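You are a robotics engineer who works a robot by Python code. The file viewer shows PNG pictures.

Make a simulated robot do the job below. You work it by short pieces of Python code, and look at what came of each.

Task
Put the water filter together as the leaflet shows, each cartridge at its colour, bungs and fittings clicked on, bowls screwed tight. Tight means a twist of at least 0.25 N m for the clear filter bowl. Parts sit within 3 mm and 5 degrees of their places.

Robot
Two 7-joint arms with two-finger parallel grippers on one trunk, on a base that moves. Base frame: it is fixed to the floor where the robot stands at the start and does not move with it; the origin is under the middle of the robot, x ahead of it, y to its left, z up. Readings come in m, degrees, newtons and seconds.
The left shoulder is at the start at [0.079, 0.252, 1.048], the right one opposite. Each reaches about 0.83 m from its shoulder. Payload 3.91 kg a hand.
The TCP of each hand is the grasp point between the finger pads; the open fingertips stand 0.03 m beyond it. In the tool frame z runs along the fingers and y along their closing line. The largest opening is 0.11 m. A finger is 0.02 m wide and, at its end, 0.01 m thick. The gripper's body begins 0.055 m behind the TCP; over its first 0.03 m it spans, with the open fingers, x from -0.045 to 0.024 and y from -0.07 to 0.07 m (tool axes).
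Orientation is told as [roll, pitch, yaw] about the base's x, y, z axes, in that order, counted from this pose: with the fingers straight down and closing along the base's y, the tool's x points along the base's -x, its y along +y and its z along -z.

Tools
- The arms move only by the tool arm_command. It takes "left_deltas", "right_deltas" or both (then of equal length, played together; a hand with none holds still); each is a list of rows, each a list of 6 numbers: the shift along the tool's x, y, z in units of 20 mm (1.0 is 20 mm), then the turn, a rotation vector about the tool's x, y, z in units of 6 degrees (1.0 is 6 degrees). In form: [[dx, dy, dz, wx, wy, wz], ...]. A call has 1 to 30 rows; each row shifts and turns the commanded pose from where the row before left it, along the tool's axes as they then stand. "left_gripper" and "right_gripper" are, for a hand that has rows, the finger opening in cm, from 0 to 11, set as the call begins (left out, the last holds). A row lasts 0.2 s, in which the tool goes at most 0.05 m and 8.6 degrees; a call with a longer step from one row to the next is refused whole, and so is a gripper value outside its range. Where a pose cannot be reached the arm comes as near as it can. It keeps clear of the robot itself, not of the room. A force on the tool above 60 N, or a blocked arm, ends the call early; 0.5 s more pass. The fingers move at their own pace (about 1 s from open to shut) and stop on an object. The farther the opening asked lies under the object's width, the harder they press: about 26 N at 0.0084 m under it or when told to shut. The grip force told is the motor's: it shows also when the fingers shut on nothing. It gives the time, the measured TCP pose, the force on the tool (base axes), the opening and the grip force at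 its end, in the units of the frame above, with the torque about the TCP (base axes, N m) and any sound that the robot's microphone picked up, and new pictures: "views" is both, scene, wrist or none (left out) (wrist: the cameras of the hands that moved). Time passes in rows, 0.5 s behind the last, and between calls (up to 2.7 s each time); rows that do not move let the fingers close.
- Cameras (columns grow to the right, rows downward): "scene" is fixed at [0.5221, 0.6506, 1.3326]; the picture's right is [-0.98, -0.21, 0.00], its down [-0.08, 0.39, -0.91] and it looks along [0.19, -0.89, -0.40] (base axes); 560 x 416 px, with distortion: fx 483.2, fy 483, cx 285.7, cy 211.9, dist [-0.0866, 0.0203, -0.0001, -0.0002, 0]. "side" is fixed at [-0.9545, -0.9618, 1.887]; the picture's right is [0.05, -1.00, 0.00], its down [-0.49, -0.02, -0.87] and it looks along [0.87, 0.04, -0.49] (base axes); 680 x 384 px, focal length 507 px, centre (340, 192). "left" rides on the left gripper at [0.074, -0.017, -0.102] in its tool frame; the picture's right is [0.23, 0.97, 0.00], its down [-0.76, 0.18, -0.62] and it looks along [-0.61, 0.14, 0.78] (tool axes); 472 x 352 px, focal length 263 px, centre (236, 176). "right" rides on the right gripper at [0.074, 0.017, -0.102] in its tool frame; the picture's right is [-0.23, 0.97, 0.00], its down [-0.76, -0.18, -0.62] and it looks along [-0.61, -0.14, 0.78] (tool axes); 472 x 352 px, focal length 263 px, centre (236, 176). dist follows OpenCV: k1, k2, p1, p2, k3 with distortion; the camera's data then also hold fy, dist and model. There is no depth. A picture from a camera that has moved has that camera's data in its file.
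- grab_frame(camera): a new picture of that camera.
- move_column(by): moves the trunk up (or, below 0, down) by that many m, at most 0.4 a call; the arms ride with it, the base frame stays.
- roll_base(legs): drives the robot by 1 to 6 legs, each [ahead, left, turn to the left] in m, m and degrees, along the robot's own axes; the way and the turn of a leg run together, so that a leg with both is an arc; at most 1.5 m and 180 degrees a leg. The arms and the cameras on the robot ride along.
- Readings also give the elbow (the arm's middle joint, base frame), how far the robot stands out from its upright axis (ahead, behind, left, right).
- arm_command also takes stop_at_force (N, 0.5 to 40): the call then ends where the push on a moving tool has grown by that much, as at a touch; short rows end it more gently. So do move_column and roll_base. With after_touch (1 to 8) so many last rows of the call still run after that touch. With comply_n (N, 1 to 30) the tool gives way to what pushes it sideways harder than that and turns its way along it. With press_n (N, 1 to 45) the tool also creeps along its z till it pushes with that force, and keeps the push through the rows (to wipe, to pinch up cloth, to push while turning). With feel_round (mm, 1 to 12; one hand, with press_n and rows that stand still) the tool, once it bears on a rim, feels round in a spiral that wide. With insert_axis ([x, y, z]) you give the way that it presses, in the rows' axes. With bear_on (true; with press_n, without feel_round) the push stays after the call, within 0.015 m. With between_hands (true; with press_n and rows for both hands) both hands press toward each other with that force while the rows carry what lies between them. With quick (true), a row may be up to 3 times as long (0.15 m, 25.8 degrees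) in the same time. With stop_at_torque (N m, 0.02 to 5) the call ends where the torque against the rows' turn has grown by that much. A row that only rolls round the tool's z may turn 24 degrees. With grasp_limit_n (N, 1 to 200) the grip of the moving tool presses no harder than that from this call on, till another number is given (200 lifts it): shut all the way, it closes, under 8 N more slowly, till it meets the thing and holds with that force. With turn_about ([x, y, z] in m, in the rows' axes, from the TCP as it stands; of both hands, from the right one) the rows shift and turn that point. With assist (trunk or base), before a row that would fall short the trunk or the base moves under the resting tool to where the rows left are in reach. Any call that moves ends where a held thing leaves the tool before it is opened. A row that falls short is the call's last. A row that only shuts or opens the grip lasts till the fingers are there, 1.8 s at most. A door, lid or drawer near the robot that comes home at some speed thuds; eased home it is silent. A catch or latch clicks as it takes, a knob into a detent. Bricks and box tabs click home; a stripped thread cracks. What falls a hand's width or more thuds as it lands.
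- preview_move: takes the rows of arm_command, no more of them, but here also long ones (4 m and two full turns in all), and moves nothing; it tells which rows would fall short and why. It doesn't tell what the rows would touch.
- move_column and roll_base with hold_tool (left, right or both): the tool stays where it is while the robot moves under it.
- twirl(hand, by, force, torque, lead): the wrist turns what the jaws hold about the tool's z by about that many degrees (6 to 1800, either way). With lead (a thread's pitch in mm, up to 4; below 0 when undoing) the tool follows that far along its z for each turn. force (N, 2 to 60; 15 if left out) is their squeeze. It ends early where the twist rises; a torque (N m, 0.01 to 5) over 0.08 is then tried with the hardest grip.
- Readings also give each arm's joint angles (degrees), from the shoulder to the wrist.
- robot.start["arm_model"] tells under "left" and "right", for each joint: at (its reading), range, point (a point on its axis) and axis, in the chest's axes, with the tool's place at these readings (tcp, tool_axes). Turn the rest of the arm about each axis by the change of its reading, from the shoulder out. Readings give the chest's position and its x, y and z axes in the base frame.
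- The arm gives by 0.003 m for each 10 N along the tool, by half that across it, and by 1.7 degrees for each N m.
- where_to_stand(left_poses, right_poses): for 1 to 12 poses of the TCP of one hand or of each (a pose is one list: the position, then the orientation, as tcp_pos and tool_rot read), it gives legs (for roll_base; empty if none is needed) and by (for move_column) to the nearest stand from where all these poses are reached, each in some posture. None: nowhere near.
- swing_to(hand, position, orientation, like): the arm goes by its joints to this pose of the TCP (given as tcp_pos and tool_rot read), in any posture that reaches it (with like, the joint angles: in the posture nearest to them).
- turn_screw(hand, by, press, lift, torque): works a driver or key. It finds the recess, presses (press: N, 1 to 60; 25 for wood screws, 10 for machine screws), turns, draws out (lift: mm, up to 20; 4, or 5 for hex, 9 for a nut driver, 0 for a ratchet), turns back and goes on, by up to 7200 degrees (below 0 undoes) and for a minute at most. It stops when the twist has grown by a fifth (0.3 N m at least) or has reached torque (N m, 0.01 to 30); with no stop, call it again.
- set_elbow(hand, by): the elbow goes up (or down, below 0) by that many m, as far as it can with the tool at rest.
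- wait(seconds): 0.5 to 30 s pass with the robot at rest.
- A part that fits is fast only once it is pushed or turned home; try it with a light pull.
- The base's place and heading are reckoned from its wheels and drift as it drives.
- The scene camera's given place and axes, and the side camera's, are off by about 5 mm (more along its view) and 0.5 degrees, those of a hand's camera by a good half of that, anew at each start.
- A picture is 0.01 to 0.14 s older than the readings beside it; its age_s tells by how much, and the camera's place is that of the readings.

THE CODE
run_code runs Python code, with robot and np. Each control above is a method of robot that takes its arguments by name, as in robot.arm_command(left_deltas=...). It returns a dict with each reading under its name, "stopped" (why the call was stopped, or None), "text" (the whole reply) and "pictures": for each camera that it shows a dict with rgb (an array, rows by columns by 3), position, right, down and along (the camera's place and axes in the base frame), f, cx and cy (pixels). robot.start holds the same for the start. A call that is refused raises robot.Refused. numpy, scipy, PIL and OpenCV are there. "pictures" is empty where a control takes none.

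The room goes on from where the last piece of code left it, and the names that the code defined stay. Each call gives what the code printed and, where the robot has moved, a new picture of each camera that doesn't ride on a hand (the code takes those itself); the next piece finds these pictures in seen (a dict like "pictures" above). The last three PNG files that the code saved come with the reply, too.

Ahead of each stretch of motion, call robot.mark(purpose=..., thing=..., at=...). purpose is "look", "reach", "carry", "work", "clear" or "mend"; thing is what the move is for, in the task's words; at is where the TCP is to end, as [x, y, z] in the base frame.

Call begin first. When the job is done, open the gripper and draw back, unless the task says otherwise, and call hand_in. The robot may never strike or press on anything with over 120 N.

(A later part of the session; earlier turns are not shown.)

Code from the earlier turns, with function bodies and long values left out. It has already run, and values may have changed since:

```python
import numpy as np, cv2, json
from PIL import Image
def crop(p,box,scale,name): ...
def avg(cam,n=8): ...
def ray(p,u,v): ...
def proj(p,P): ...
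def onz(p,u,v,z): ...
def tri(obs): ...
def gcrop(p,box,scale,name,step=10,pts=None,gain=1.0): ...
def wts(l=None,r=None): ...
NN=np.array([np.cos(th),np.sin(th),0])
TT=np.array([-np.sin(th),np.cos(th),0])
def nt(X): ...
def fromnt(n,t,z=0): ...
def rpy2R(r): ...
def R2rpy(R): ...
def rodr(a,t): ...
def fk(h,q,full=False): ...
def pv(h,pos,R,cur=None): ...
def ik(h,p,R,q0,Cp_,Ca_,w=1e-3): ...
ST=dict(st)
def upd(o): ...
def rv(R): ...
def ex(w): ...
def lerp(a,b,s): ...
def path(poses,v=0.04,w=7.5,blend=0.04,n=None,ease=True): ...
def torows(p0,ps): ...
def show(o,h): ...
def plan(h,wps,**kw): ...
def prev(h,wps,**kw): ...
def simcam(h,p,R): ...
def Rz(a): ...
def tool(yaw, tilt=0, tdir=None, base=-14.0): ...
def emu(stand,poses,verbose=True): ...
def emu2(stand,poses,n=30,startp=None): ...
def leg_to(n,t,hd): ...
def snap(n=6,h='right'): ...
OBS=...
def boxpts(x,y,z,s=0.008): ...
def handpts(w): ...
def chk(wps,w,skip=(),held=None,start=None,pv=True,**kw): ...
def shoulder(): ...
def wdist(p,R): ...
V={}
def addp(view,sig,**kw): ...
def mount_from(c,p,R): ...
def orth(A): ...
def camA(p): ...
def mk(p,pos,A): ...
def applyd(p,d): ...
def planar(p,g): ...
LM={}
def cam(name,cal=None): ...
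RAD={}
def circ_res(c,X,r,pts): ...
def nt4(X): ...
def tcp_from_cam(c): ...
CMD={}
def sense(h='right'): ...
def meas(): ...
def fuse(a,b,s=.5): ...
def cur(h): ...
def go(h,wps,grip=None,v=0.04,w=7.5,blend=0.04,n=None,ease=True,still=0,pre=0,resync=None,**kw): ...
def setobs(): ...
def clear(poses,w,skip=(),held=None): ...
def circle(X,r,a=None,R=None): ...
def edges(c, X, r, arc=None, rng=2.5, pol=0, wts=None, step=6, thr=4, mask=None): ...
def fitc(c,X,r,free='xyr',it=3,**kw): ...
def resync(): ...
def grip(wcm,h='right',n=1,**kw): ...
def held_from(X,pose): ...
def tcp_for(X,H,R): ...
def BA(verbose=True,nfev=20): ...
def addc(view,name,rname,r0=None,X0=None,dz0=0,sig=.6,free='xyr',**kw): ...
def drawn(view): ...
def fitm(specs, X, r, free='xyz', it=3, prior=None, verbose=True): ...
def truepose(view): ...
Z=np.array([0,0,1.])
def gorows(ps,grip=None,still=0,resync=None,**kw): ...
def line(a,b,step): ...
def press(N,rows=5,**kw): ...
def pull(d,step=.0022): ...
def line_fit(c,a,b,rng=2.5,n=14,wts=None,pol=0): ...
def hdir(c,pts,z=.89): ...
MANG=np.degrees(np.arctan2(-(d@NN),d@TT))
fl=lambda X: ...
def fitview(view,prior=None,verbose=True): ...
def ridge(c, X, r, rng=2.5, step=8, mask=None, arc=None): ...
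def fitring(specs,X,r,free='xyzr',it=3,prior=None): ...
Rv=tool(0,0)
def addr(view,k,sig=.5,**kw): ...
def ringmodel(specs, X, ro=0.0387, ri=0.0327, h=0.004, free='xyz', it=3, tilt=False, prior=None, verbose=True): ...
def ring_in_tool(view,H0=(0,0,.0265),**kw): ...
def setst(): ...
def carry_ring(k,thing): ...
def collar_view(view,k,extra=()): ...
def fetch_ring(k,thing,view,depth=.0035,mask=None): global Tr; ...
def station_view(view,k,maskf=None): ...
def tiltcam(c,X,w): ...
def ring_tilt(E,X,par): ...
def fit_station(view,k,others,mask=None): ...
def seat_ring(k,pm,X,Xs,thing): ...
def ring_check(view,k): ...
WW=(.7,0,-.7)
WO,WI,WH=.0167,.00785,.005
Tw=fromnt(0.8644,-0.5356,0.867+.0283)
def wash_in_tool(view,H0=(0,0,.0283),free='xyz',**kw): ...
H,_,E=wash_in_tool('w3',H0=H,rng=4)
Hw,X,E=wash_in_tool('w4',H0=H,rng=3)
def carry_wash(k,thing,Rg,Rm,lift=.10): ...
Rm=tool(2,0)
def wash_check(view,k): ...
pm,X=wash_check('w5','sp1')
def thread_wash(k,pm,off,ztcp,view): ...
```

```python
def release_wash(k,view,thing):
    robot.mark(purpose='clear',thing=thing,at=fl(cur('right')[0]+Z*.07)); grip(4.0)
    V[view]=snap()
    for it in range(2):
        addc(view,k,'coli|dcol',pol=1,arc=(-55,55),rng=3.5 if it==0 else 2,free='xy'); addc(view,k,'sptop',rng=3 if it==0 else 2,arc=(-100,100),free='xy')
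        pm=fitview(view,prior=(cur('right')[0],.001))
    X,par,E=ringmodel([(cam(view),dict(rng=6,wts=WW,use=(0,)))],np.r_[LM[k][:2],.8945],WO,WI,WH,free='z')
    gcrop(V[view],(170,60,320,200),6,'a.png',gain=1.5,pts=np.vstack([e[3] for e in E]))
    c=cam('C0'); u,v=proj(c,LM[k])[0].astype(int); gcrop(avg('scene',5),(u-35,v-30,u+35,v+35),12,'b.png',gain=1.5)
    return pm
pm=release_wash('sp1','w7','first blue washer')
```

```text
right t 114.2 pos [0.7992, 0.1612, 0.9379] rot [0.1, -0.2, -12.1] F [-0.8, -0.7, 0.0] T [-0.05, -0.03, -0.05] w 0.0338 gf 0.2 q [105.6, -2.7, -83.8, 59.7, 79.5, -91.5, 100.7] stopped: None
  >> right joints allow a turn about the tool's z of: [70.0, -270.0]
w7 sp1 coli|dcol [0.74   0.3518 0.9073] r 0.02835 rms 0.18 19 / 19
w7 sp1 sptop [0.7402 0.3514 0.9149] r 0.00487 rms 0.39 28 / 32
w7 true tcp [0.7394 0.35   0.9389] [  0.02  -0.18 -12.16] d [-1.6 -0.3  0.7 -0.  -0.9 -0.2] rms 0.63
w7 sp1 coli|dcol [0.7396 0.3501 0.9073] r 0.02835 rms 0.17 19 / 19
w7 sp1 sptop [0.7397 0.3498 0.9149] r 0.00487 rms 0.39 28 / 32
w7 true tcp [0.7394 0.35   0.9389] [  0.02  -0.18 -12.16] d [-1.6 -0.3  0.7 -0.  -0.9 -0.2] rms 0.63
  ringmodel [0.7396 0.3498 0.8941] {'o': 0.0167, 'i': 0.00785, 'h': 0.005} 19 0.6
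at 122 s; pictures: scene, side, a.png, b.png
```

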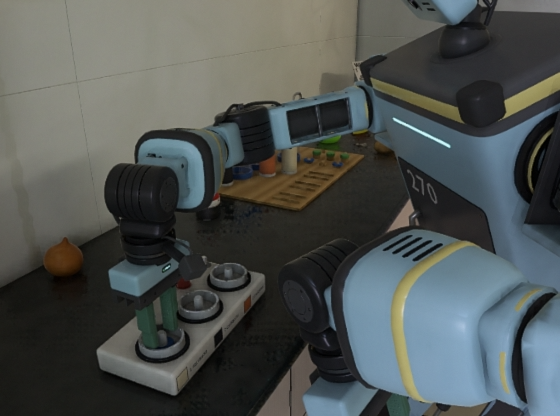

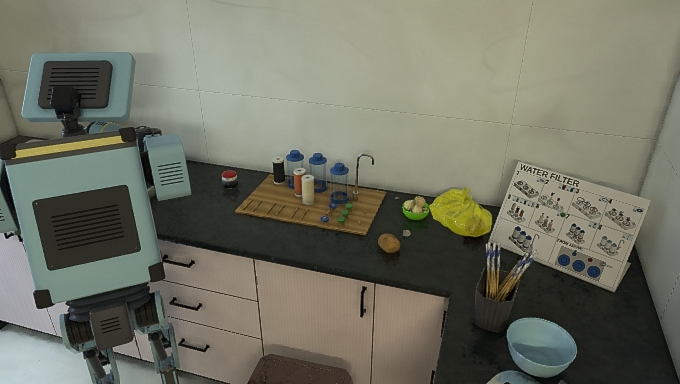

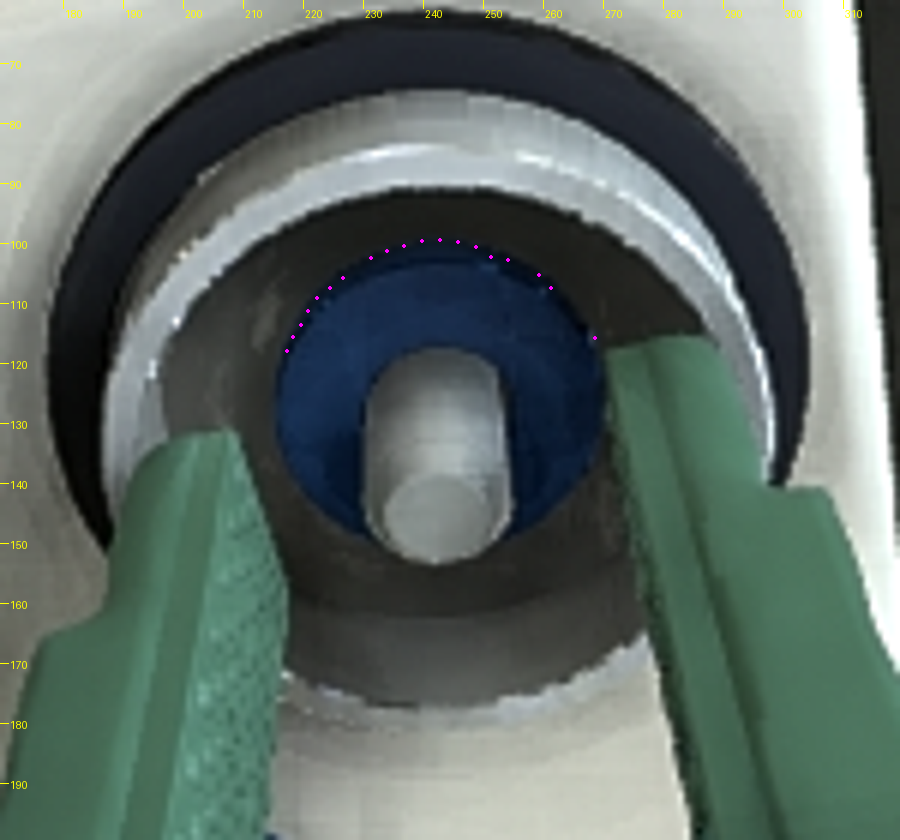

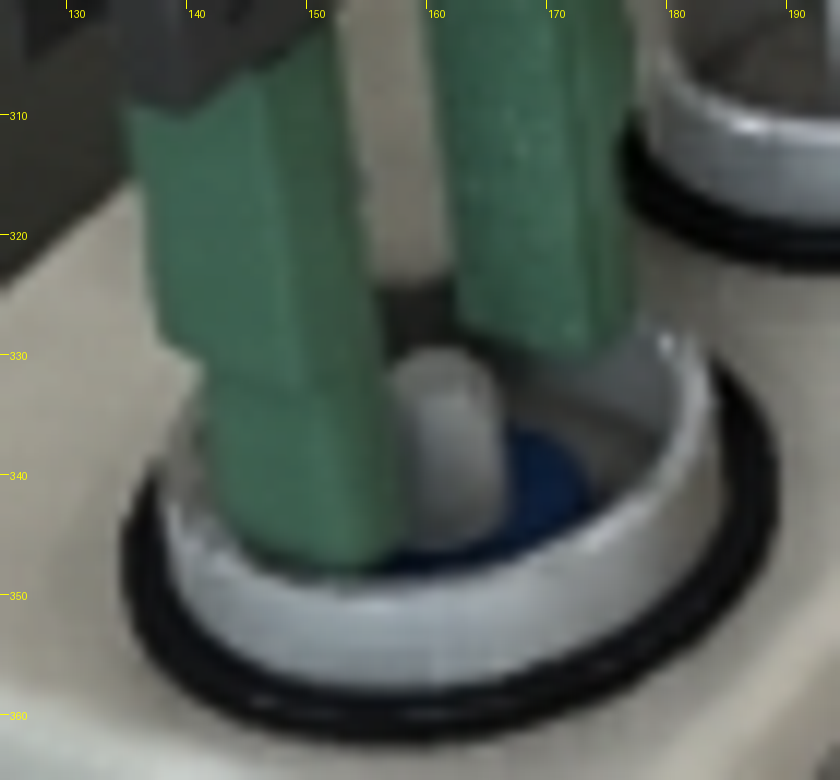

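```python
def fetch_wash(k,thing,view,Rg,Hg,lms):
    global Tw
    p0,R0_=cur('right'); Xc=LM[k]-Z*.0028; Tw=Xc-Rg@np.array(Hg); pre=Tw-Rg[:,2]*.03
    wps=[(p0+Z*.09,R0_),(fromnt(0.88,-0.12,1.03),lerp((p0,R0_),(p0,Rg),.4)[1]),(fromnt(0.85,nt4(pre)[1]+.05,1.03),Rg),(pre-Rg[:,2]*.012,Rg)]
    print(clear(path([cur('right')]+wps+[(Tw,Rg)],v=.012,blend=.08)[3:],0.041))
    ps=path([cur('right')]+wps,v=.047,blend=.08); ps+=line(ps[-1],(pre,Rg),.006)
    t=robot.preview_move(right_deltas=torows(cur('right'),ps))['text']; print(len(ps),t)
    if 'every' not in t: return None,None
    robot.mark(purpose='reach',thing=thing,at=fl(Tw))
    gorows(ps)
    V[view]=snap(); fitview(view,prior=(pre,.001),verbose=False)
    addc(view,k,'wash',arc=(90,270),free='xy',rng=5); fitview(view,prior=(pre,.001),verbose=False)
    for kk,rn,kw in lms: addc(view,kk,rn,free='xy',**kw)
    pr=fitview(view,prior=(pre,.0015))
    X,par,E=ringmodel([(cam(view),dict(wts=WW,use=(0,1,2)))],Xc,WO,WI,WH,free='xy')
    gcrop(V[view],(0,0,472,270),3,'a.png',step=20,pts=np.vstack([drawn(view)]+[e[3] for e in E]))
    return pr,X
CMD['right']=(pm[0],Rm)
pr,X=fetch_wash('washB','second blue washer','w8',Rv,(0,0,.0283),[('bungA','bung',{})])
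```

```text
[(('finger', 'board'), 0.0092), (('finger', 'bungA'), 0.017), (('finger', 'bungB'), 0.0345), (('finger', 's1'), 0.0366), (('finger', 'bluem'), 0.0496)]
27 every row is in reach
right t 130.1 pos [0.6735, -0.8149, 0.9254] rot [0.1, 0.0, -13.7] F [0.1, 0.3, 0.0] T [0.0, 0.03, 0.0] w 0.0399 gf 0.0 q [116.5, 135.9, -98.6, 83.7, 88.7, -83.2, -11.4] stopped: None
  >> right joints allow a turn about the tool's z of: [180.0, -160.0]
  rows 27 read-cmd [-0.2  0.2 -0.5] [ 0.11 -0.04  0.29] nt [ 0.8508 -0.6271  0.9256]
w8 washB wash [ 0.8492 -0.6258  0.8707] r 0.01664 rms 0.14 31 / 31
w8 bungA bung [ 0.8511 -0.6908  0.8812] r 0.01462 rms 0.41 48 / 57
w8 true tcp [ 0.8516 -0.628   0.928 ] [-1.000e-02 -5.000e-02 -1.365e+01] d [-1.3  2.  -1.1 -1.1 -1.2 -2.4] rms 0.44
  ringmodel [ 0.8513 -0.6272  0.8679] {'o': 0.0167, 'i': 0.00785, 'h': 0.005} 72 0.18
at 130 s; pictures: scene, side, a.png
```

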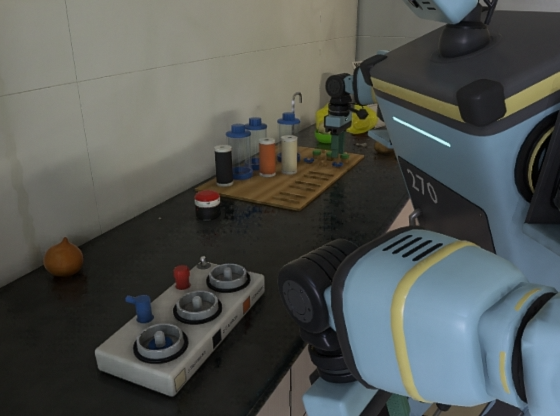

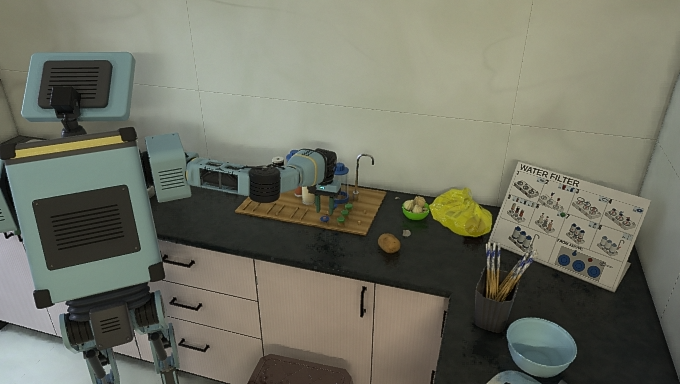

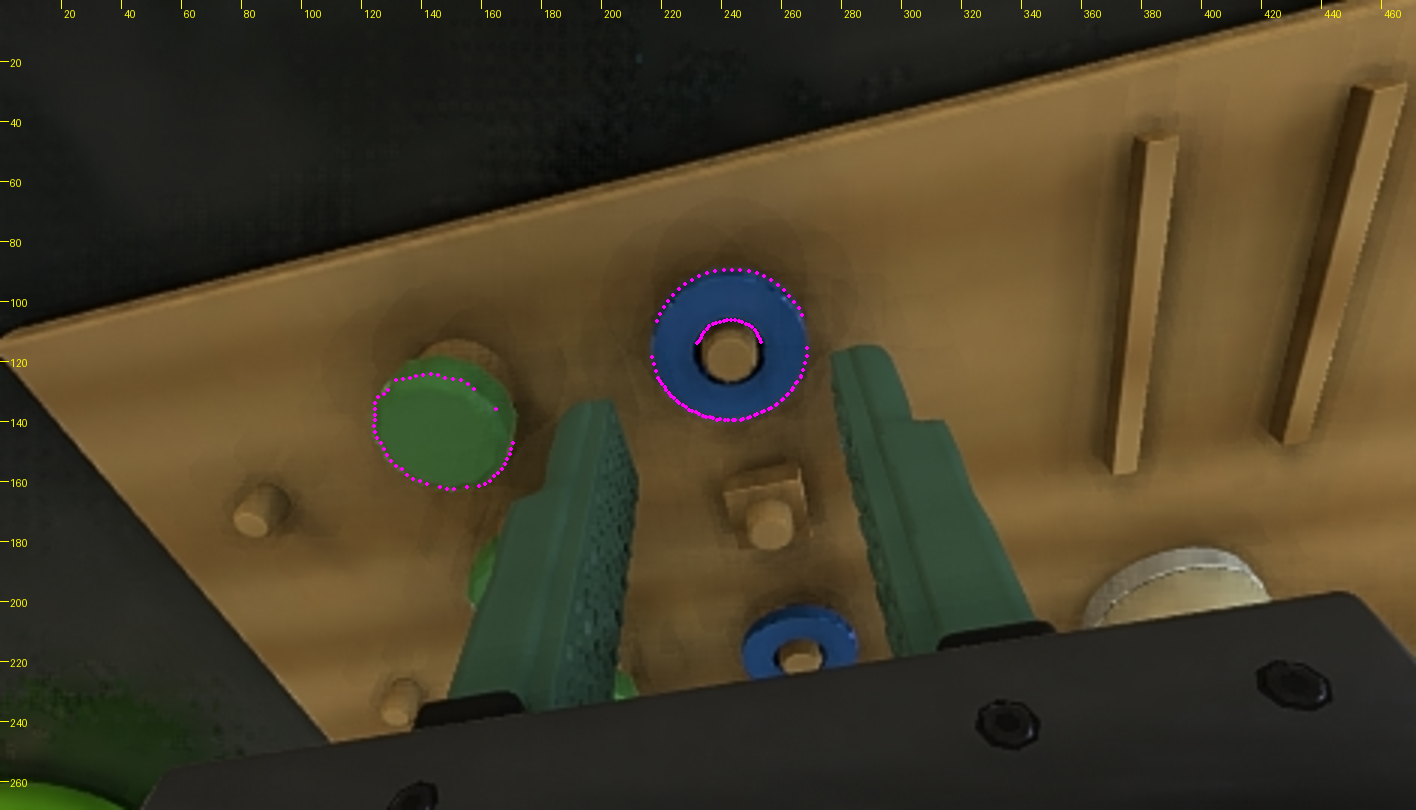

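```python
V['C_w8']=avg('scene',12)
MK=('sp1','sp2','sp3','redspot','greyspot','bluespot')
def mshift(view,ref='C0',items=None,apply=False,verbose=True):
    # planar shift of the manifold from circles seen by the scene camera
    c=cam(view); items=items or [('sp1','coli|dcol',dict(pol=1,rng=3)),('sp2','coli|dcol',dict(pol=1,rng=3)),('sp3','coli|dcol',dict(pol=1,rng=3)),('greyspot','spot',dict(arc=(-120,120),rng=2.5,step=12))]
    A=[];B=[]
    for k,rn,kw in items:
        a=rn.split('|'); X0=LM[k]+Z*(RAD[a[1]] if len(a)>1 else 0)
        X,r,pts,rms,n=fitc(c,X0,RAD[a[0]],free='xy',**kw); A.append(X0); B.append(X)
        if verbose: print(k,(nt4(X-X0)*1000).round(1),round(rms,2),len(pts),n)
    return np.array(A),np.array(B)
A0,B0=mshift('C0'); A1,B1=mshift('C_w8')
print((B1-B0)@np.array([NN,TT]).T*1000)
a=np.hstack([V[k]['rgb'][245:405,85:280] for k in('C_r','C_w8')]); Image.fromarray(np.clip(a*1.4,0,255).astype(np.uint8)).resize((1560,640),Image.BICUBIC).save('a.png')
gcrop(V['C_w8'],(120,235,280,375),8,'b.png',gain=1.5)
```

```text
sp1 [0.  0.3 0. ] 0.18 60 60
sp2 [ 0.1 -0.1  0. ] 0.2 60 60
sp3 [-0.3  0.1  0. ] 0.28 57 60
greyspot [ 0.2 -0.1  0. ] 0.18 17 20
sp1 [1.5 2.7 0. ] 0.22 60 60
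sp2 [0.5 2.8 0. ] 0.27 60 60
sp3 [-0.2  2.8  0. ] 0.36 59 60
greyspot [-0.2  1.6  0. ] 0.15 17 20
[[ 1.4983522   2.38875735]
 [ 0.39093052  2.86048064]
 [ 0.09337631  2.75198047]
 [-0.41658595  1.78086648]]
at 130 s; pictures: a.png, b.png
```

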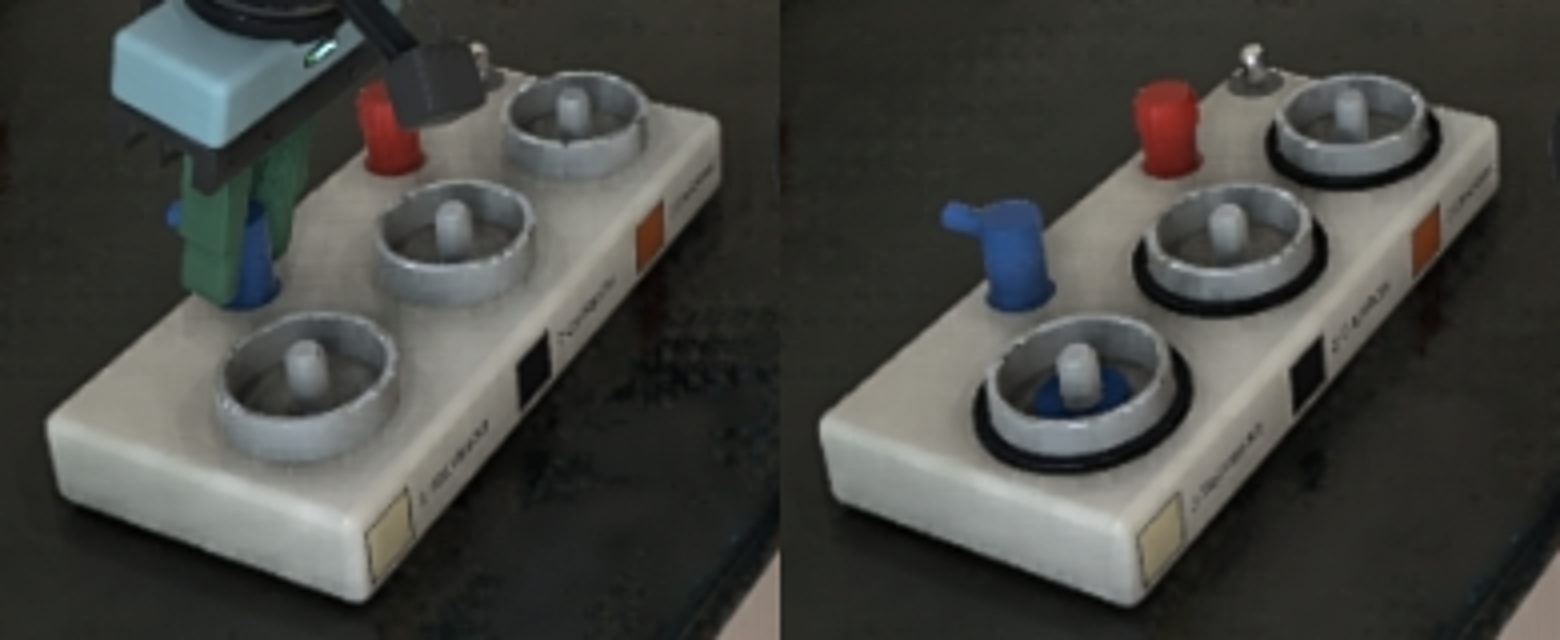

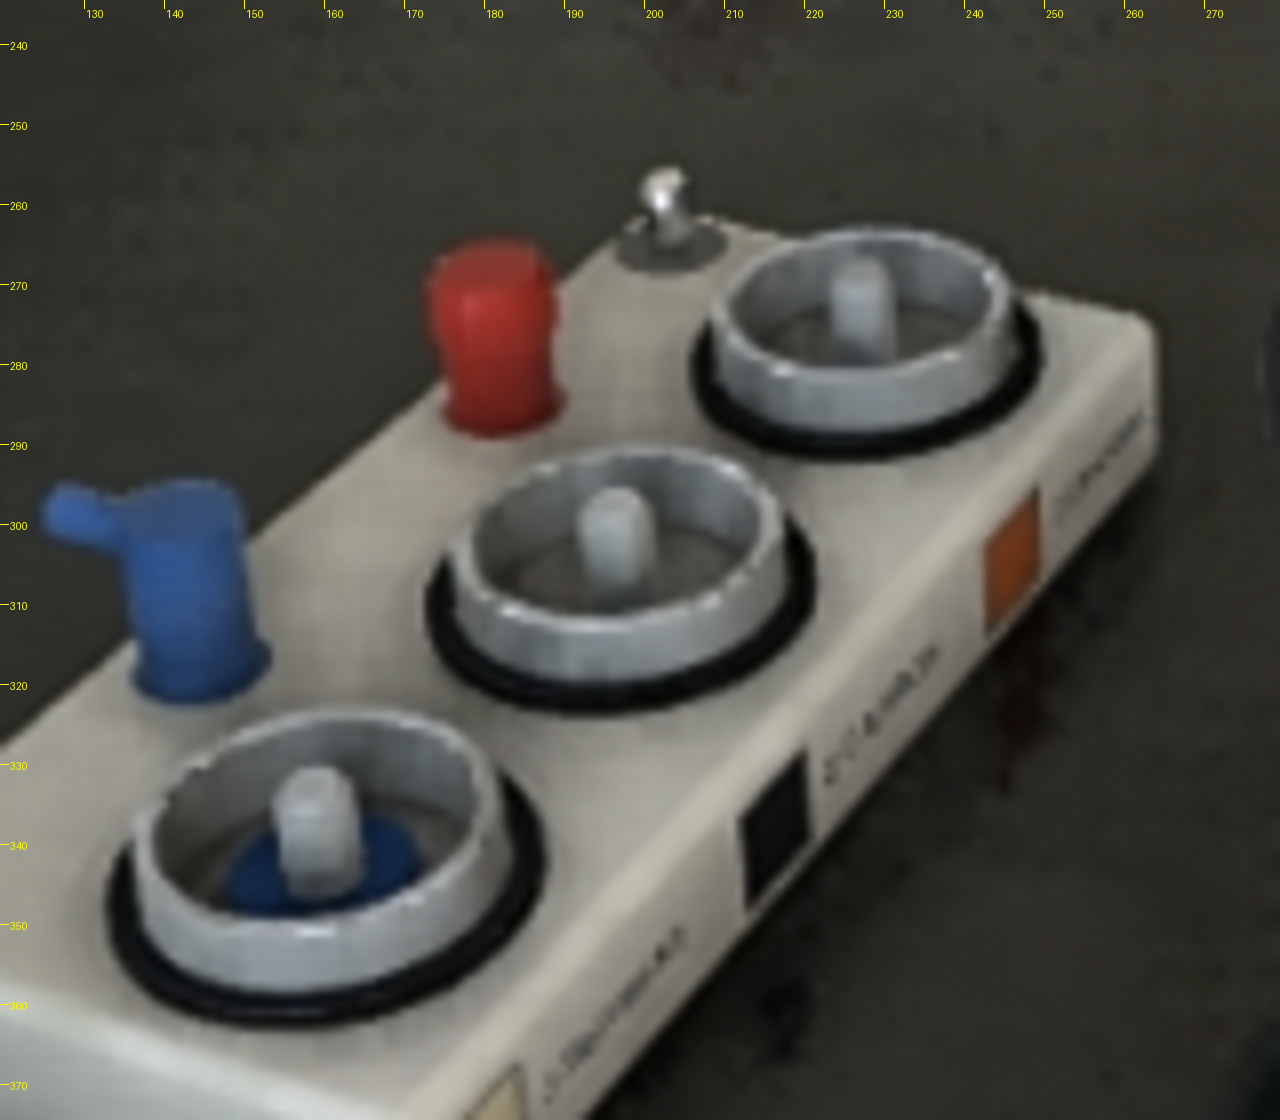

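```python
def mapply(A,B,w=None):
    global MANG
    w=np.ones(len(A)) if w is None else np.array(w,float); ca=(A*w[:,None]).sum(0)/w.sum(); cb=(B*w[:,None]).sum(0)/w.sum()
    a=A-ca;b=B-cb; ang=np.arctan2((w*(a[:,0]*b[:,1]-a[:,1]*b[:,0])).sum(),(w*(a[:,0]*b[:,0]+a[:,1]*b[:,1])).sum()); Rr_=ex(Z*ang)
    for k in MK:
        z=LM[k][2]; LM[k]=Rr_@(LM[k]-ca)+cb; LM[k][2]=z
    d=LM['sp1']-LM['sp3']; MANG=np.degrees(np.arctan2(-(d@NN),d@TT)); setst()
    print('shift',(nt4(cb-ca)*1000).round(1),'turn',np.degrees(ang).round(2),'MANG',MANG.round(2))
mapply(A1,A1+(B1-B0),[1,1,1,.3])
CMD['right']=(pr[0],Rv); Tw=X+Z*.0283
o=gorows(line(cur('right'),(Tw+Z*.008,Rv),.009)+line((Tw+Z*.008,Rv),(Tw,Rv),.004))
V['w9']=snap(); H,_,E=wash_in_tool('w9',rng=4,use=(0,1,2))
assert abs(H[1])<.002 and H[2]<.030
o=grip(0)
V['w10']=snap(); Hw,X,E=wash_in_tool('w10',H0=H,rng=3,use=(0,1,2)); ring_tilt(E,X,dict(o=WO,i=WI,h=WH))
gcrop(V['w10'],(170,70,320,200),5,'c.png',gain=1.5)
assert abs(ST['right_grip_width']-.032)<.003
o=carry_wash('sp2','second blue washer',Rv,Rm)
pm,X=wash_check('w11','sp2')
```

```text
shift [0.6 2.6 0. ] turn -0.44 MANG 3.54
right t 131.6 pos [0.6736, -0.8123, 0.8928] rot [0.1, -0.1, -13.8] F [-0.6, 0.0, -0.2] T [-0.01, 0.0, 0.0] w 0.0399 gf 0.2 q [118.8, 135.5, -103.9, 82.9, 87.6, -79.3, -11.4] stopped: None
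  >> right joints allow a turn about the tool's z of: [180.0, -160.0]
  rows 5 read-cmd [-0.9  1.5 -2.8] [ 0.05 -0.06  0.2 ] nt [ 0.8504 -0.6257  0.8934]
  ringmodel [ 0.8512 -0.6266  0.8666] {'o': 0.0167, 'i': 0.00785, 'h': 0.005} 72 0.13
  washer in tool [-0.49 -0.36 27.36]
right t 132.3 pos [0.6736, -0.8122, 0.8926] rot [0.1, -0.1, -13.8] F [0.7, 0.0, 0.8] T [-0.02, 0.0, 0.0] w 0.0335 gf 9.8 q [118.8, 135.5, -103.9, 82.9, 87.6, -79.3, -11.4] stopped: None
  >> right joints allow a turn about the tool's z of: [180.0, -160.0]
  ringmodel [ 0.8513 -0.6263  0.8667] {'o': 0.0167, 'i': 0.00785, 'h': 0.005} 72 0.21
  washer in tool [-0.65 -0.17 27.18]
  with tilt [ 0.8508 -0.6262  0.8676] tilt about n,t deg [2.05 0.98] 0.09
[(('finger', 's2'), 0.0171), (('finger', 'bungA'), 0.026), (('finger', 'board'), 0.0394), (('finger', 's1'), 0.041), (('finger', 's3'), 0.0415)]
26 every row is in reach
right t 138.0 pos [0.7865, 0.0703, 0.9482] rot [0.2, -0.1, -12.0] F [0.0, -0.1, -0.2] T [0.01, 0.0, -0.01] w 0.0335 gf 9.9 q [104.4, 14.9, -82.9, 88.6, 80.8, -94.4, 111.5] stopped: None
  >> right joints allow a turn about the tool's z of: [60.0, -280.0]
  rows 26 read-cmd [-0.4  2.9 -1.6] [ 0.1  -0.12  0.06] nt [0.746  0.2583 0.9485]
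  ringmodel [0.748  0.2578 0.9215] {'o': 0.0167, 'i': 0.00785, 'h': 0.005} 92 0.22
true [0.7469 0.2578 0.9492] cmd [0.7464 0.2554 0.95  ] hand only [0.001  0.0026 0.0067] by grasp [0.0006 0.0026 0.0072]
at 138 s; pictures: scene, side, c.png, a.png, b.png
```

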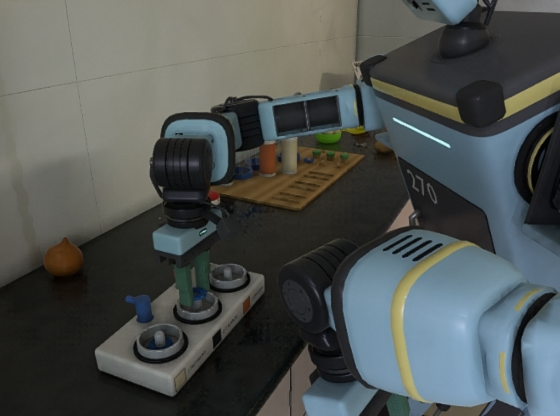

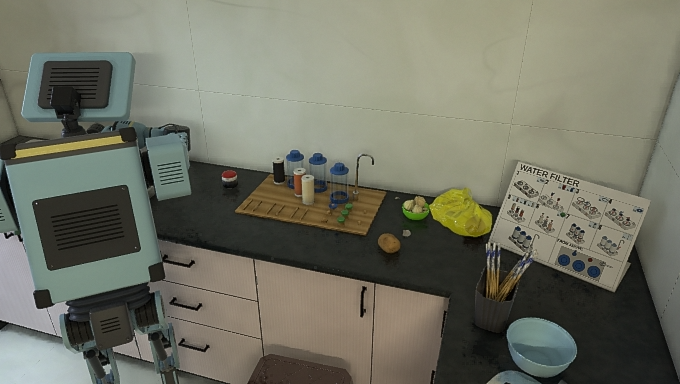

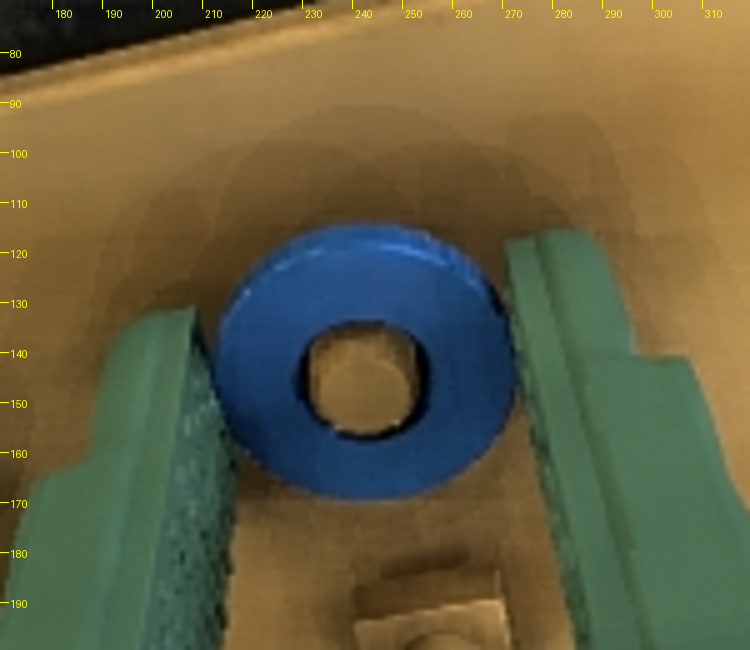

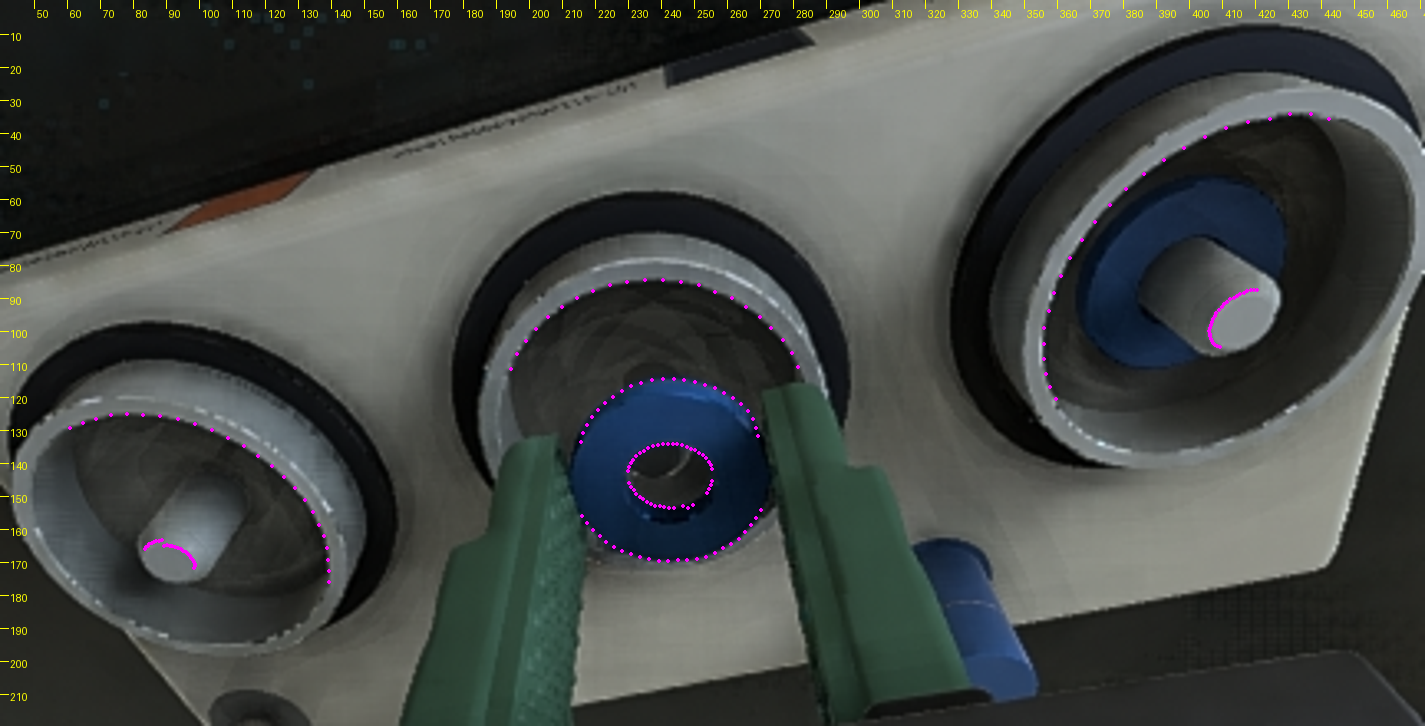

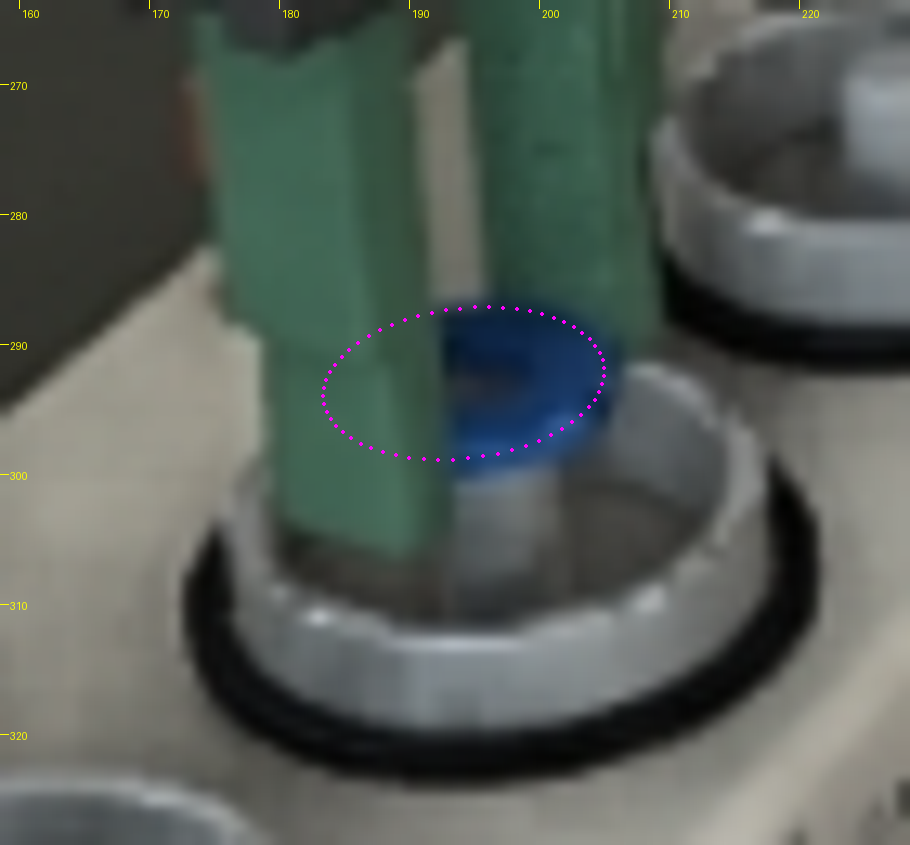

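```python
o=thread_wash('sp2',pm,fromnt(.0003,.0026),.9410,'w12')
for it in range(2):
    addc('w12','sp2','coli|dcol',pol=1,arc=(-55,55),rng=3.5 if it==0 else 2,free='xy')
    for s in('sp1','sp3'):
        addc('w12',s,'coli|dcol',pol=1,arc=(-70,70),rng=3.5 if it==0 else 2,free='xy')
    pm=fitview('w12',prior=(cur('right')[0],.0015))
```

```text
right t 139.2 pos [0.7836, 0.0673, 0.9411] rot [0.2, -0.1, -12.0] F [0.9, 0.1, 1.5] T [-0.02, 0.0, 0.0] w 0.0335 gf 9.4 q [103.6, 15.6, -83.2, 89.6, 80.1, -93.8, 111.9] stopped: None
  >> right joints allow a turn about the tool's z of: [60.0, -280.0]
  rows 5 read-cmd [-1.9 -1.2 -0.1] [ 0.14 -0.14  0.03] nt [0.7447 0.254  0.9409]
w12 sp2 coli|dcol [0.746  0.2548 0.9073] r 0.02835 rms 0.14 19 / 19
w12 sp1 coli|dcol [0.74   0.3519 0.9073] r 0.02835 rms 0.21 24 / 24
w12 sp3 coli|dcol [0.7521 0.1576 0.9073] r 0.02835 rms 0.12 24 / 24
w12 true tcp [0.7462 0.2536 0.9411] [  0.15  -0.16 -11.97] d [ 0.6  0.8  0.1 -0.4 -0.1  0.8] rms 0.33
w12 sp2 coli|dcol [0.747  0.2552 0.9073] r 0.02835 rms 0.14 19 / 19
w12 sp1 coli|dcol [0.741  0.3525 0.9073] r 0.02835 rms 0.22 24 / 24
w12 sp3 coli|dcol [0.7531 0.1577 0.9073] r 0.02835 rms 0.11 24 / 24
w12 true tcp [0.7462 0.2536 0.9411] [  0.15  -0.16 -11.97] d [ 0.6  0.8  0.1 -0.4 -0.1  0.8] rms 0.33
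at 139 s; pictures: scene, side, a.png, b.png
```

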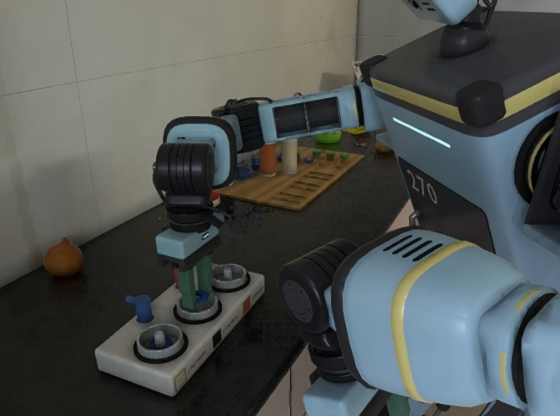

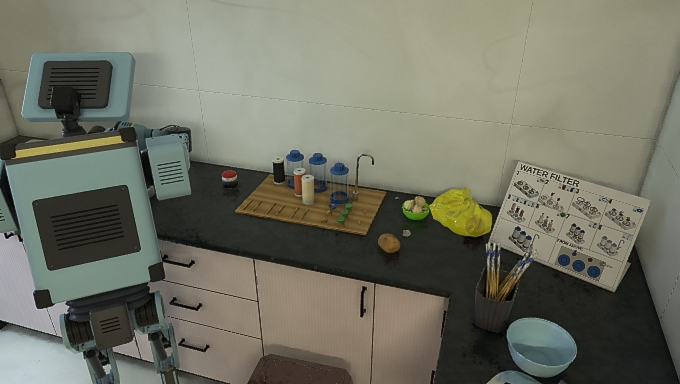

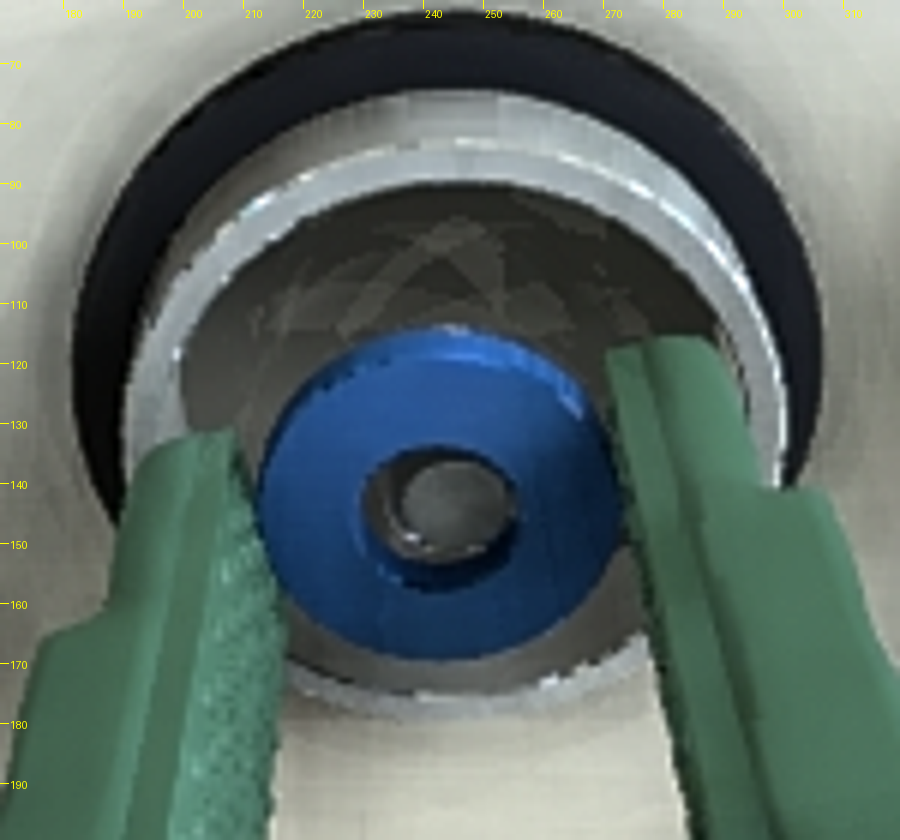

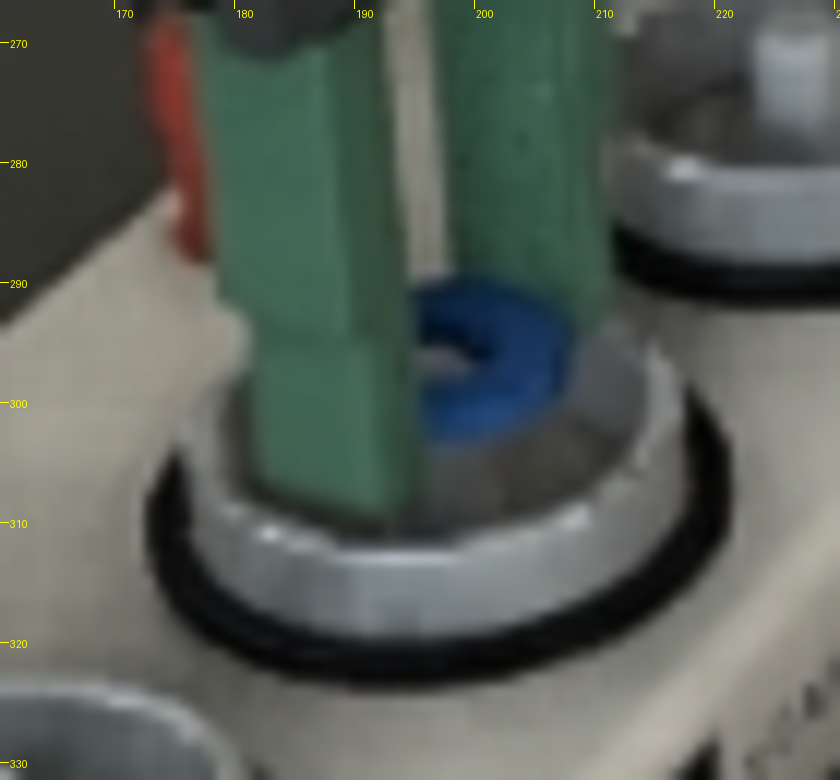

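```python
CMD['right']=(pm[0],Rm)
o=gorows(line(cur('right'),(pm[0]+fromnt(.0003,.0012,-.0008),Rm),.001))
pm=release_wash('sp2','w13','second blue washer')
```

```text
right t 140.0 pos [0.7845, 0.0681, 0.9385] rot [0.1, -0.1, -11.9] F [0.1, 0.3, 1.2] T [-0.02, 0.0, 0.05] w 0.0335 gf 10.0 q [103.5, 15.3, -83.3, 89.1, 80.1, -93.8, 111.6] stopped: None
  >> right joints allow a turn about the tool's z of: [60.0, -280.0]
  rows 2 read-cmd [-1.3  1.2 -1.5] [ 0.07 -0.1   0.06] nt [0.7452 0.256  0.9388]
right t 140.6 pos [0.7844, 0.068, 0.9385] rot [0.2, -0.1, -11.9] F [-0.3, -0.5, 0.5] T [0.0, 0.01, 0.01] w 0.0404 gf 0.1 q [103.5, 15.3, -83.3, 89.2, 80.1, -93.8, 111.6] stopped: None
  >> right joints allow a turn about the tool's z of: [60.0, -280.0]
w13 sp2 coli|dcol [0.7461 0.2564 0.9073] r 0.02835 rms 0.15 19 / 19
w13 sp2 sptop [0.7461 0.2562 0.9149] r 0.00487 rms 0.29 30 / 33
w13 true tcp [0.7466 0.2551 0.9396] [  0.07  -0.1  -11.99] d [-0.8  0.9  0.4 -0.6 -0.5 -0.1] rms 0.46
w13 sp2 coli|dcol [0.747  0.2553 0.9073] r 0.02835 rms 0.16 19 / 19
w13 sp2 sptop [0.7471 0.2552 0.9149] r 0.00487 rms 0.31 31 / 34
w13 true tcp [0.7466 0.2551 0.9396] [  0.07  -0.1  -11.99] d [-0.8  0.9  0.4 -0.6 -0.5 -0.1] rms 0.46
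  ringmodel [0.747  0.2552 0.894 ] {'o': 0.0167, 'i': 0.00785, 'h': 0.005} 23 0.36
at 141 s; pictures: scene, side, a.png, b.png
```

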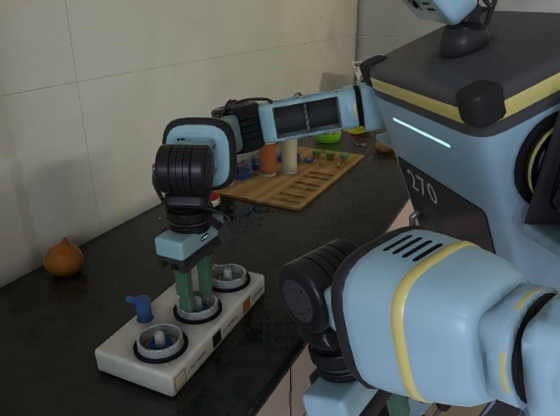

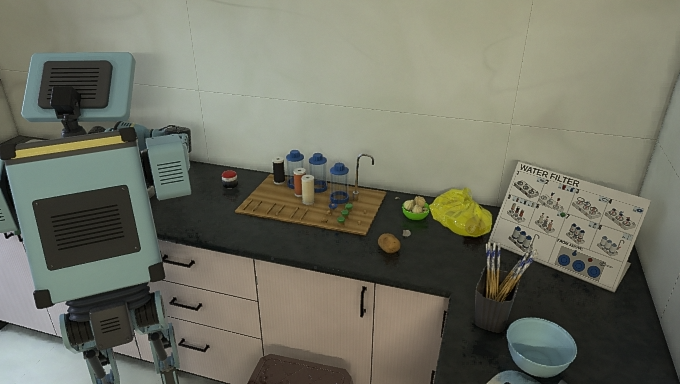

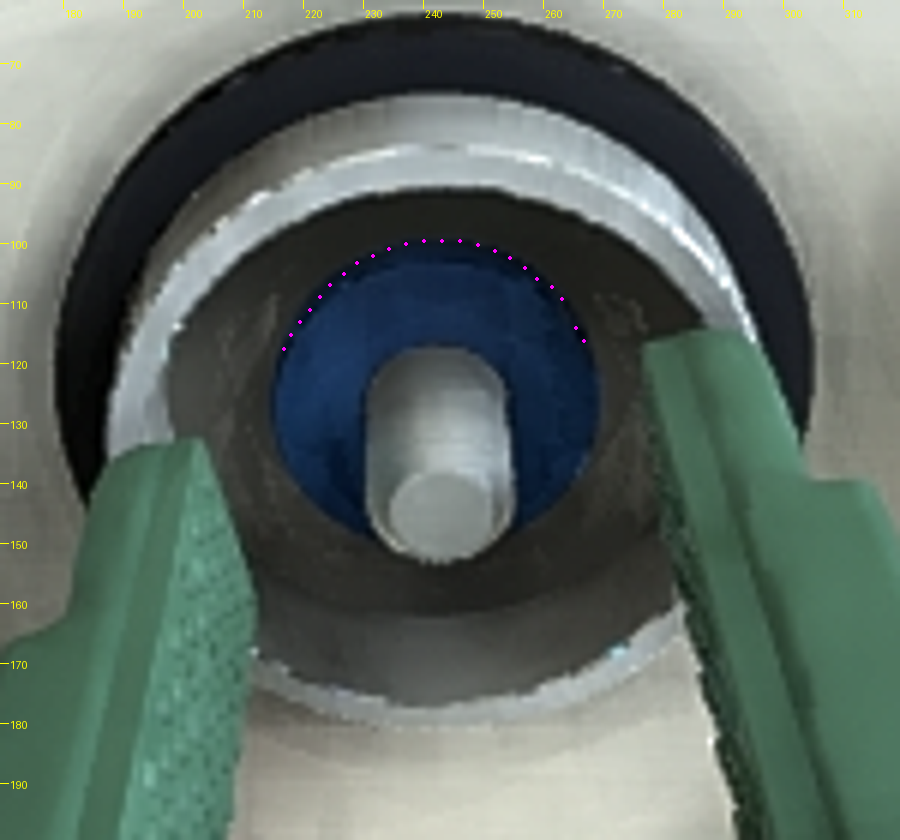

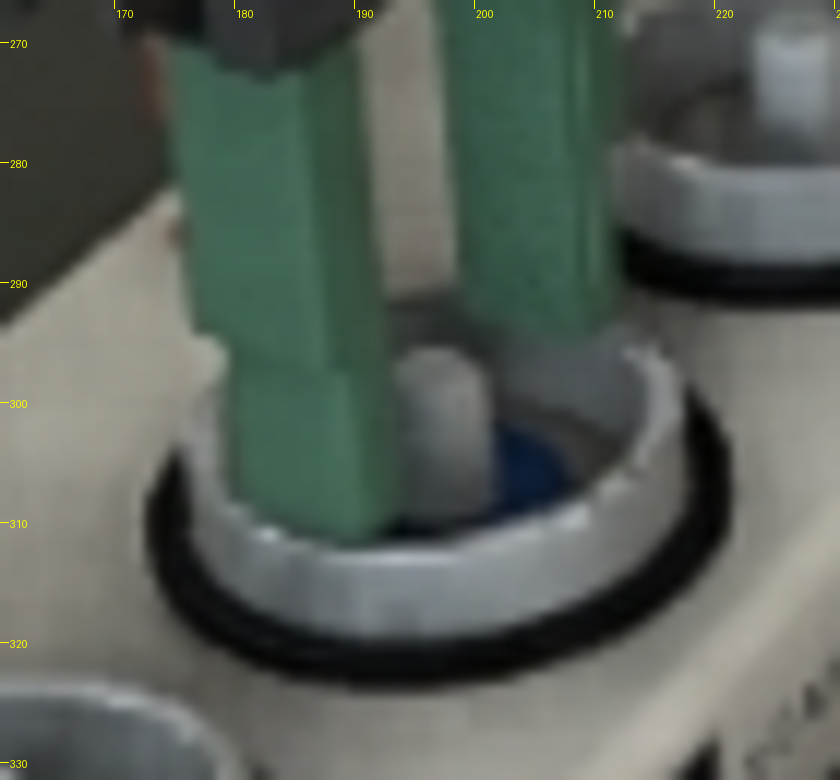

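```python
for k in('bowlA','bowlB','bowlC'):
    a=nt4(LM[k]); OBS[k]=(a[0],a[1],.040,.995); OBS[k+'k']=(a[0],a[1],.021,1.014)
Xc=LM['washC']-Z*.0028
for yaw in(-20,-10,0,10,20):
  for tilt in(10,15,20):
    Rg=tool(yaw,tilt); Tw=Xc-Rg@np.array([.003,0,.0275])
    print(yaw,tilt,round(wdist(Tw,Rg),3),clear([(Tw,Rg),(Tw+Z*.015,Rg),(Tw-Rg[:,2]*.04,Rg)],.041)[1:4])
```

```text
-20 10 0.553 [(('finger', 'board'), 0.0072), (('body', 'cream'), 0.0127), (('finger', 'bungC'), 0.0161)]
-20 15 0.538 [(('finger', 'board'), 0.0067), (('body', 'cream'), 0.0124), (('finger', 'bungC'), 0.0161)]
-20 20 0.523 [(('body', 'cream'), 0.0126), (('body', 'bowlC'), 0.014), (('finger', 'bungC'), 0.0161)]
-10 10 0.556 [(('finger', 'board'), 0.0072), (('body', 'cream'), 0.0162), (('finger', 'bungC'), 0.0174)]
-10 15 0.543 [(('body', 'bowlC'), 0.009), (('body', 'cream'), 0.0161), (('finger', 'bungC'), 0.0177)]
-10 20 0.53 [(('body', 'cream'), 0.0162), (('body', 'bowlC'), 0.0171), (('finger', 'bungC'), 0.0177)]
0 10 0.56 [(('finger', 'board'), 0.0072), (('body', 'cream'), 0.015), (('finger', 'bungC'), 0.0166)]
0 15 0.549 [(('body', 'bowlC'), 0.0098), (('body', 'cream'), 0.015), (('finger', 'bungC'), 0.0166)]
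0 20 0.539 [(('body', 'cream'), 0.015), (('finger', 'bungC'), 0.0166), (('body', 'bowlC'), 0.0179)]
10 10 0.565 [(('finger', 'board'), 0.0072), (('body', 'cream'), 0.0105), (('finger', 'bungC'), 0.0146)]
10 15 0.557 [(('body', 'bowlC'), 0.0083), (('body', 'cream'), 0.0119), (('finger', 'bungC'), 0.0139)]
10 20 0.55 [(('finger', 'bungC'), 0.0133), (('body', 'cream'), 0.0149), (('body', 'bowlC'), 0.0164)]
20 10 0.571 [(('finger', 'board'), 0.0072), (('body', 'cream'), 0.0092), (('finger', 'bungC'), 0.0139)]
20 15 0.566 [(('finger', 'board'), 0.0067), (('finger', 'bungC'), 0.0125), (('body', 'cream'), 0.0144)]
20 20 0.561 [(('finger', 'bungC'), 0.0111), (('body', 'bowlC'), 0.0129), (('finger', 'bowlC'), 0.0166)]
at 141 s; pictures: none, as the robot has not moved
```

```python
CMD['right']=(pm[0],Rm)
Rg=tool(-5,17); Hg=(.004,0,.028)
pr,X=fetch_wash('washC','third blue washer','w14',Rg,Hg,[('bungC','bung',{})])
```

```text
[(('finger', 'board'), 0.0072), (('body', 'bowlC'), 0.0121), (('body', 'cream'), 0.016), (('finger', 'bungC'), 0.018), (('finger', 'bowlC'), 0.0227)]
26 every row is in reach
right t 146.2 pos [0.7568, -0.8344, 0.9227] rot [0.1, -17.2, -18.9] F [-0.3, 0.3, 0.3] T [-0.02, -0.04, -0.02] w 0.0404 gf 0.1 q [125.1, 131.7, -100.3, 79.4, 84.4, -70.1, -6.1] stopped: None
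  >> right joints allow a turn about the tool's z of: [180.0, -160.0]
  rows 26 read-cmd [-0.7 -0.4 -1.3] [ 0.05 -0.19  0.1 ] nt [ 0.9367 -0.6258  0.9232]
w14 washC wash [ 0.9518 -0.6251  0.8707] r 0.01664 rms 0.1 31 / 31
w14 bungC bung [ 0.9504 -0.6906  0.8812] r 0.01462 rms 0.33 51 / 56
w14 true tcp [ 0.9363 -0.6267  0.9242] [  0.05 -17.07 -18.95] d [-1.7  0.3 -0.8  0.6 -1.1 -1. ] rms 0.4
  ringmodel [ 0.951  -0.6266  0.8679] {'o': 0.0167, 'i': 0.00785, 'h': 0.005} 72 0.12
at 146 s; pictures: scene, side, a.png
```

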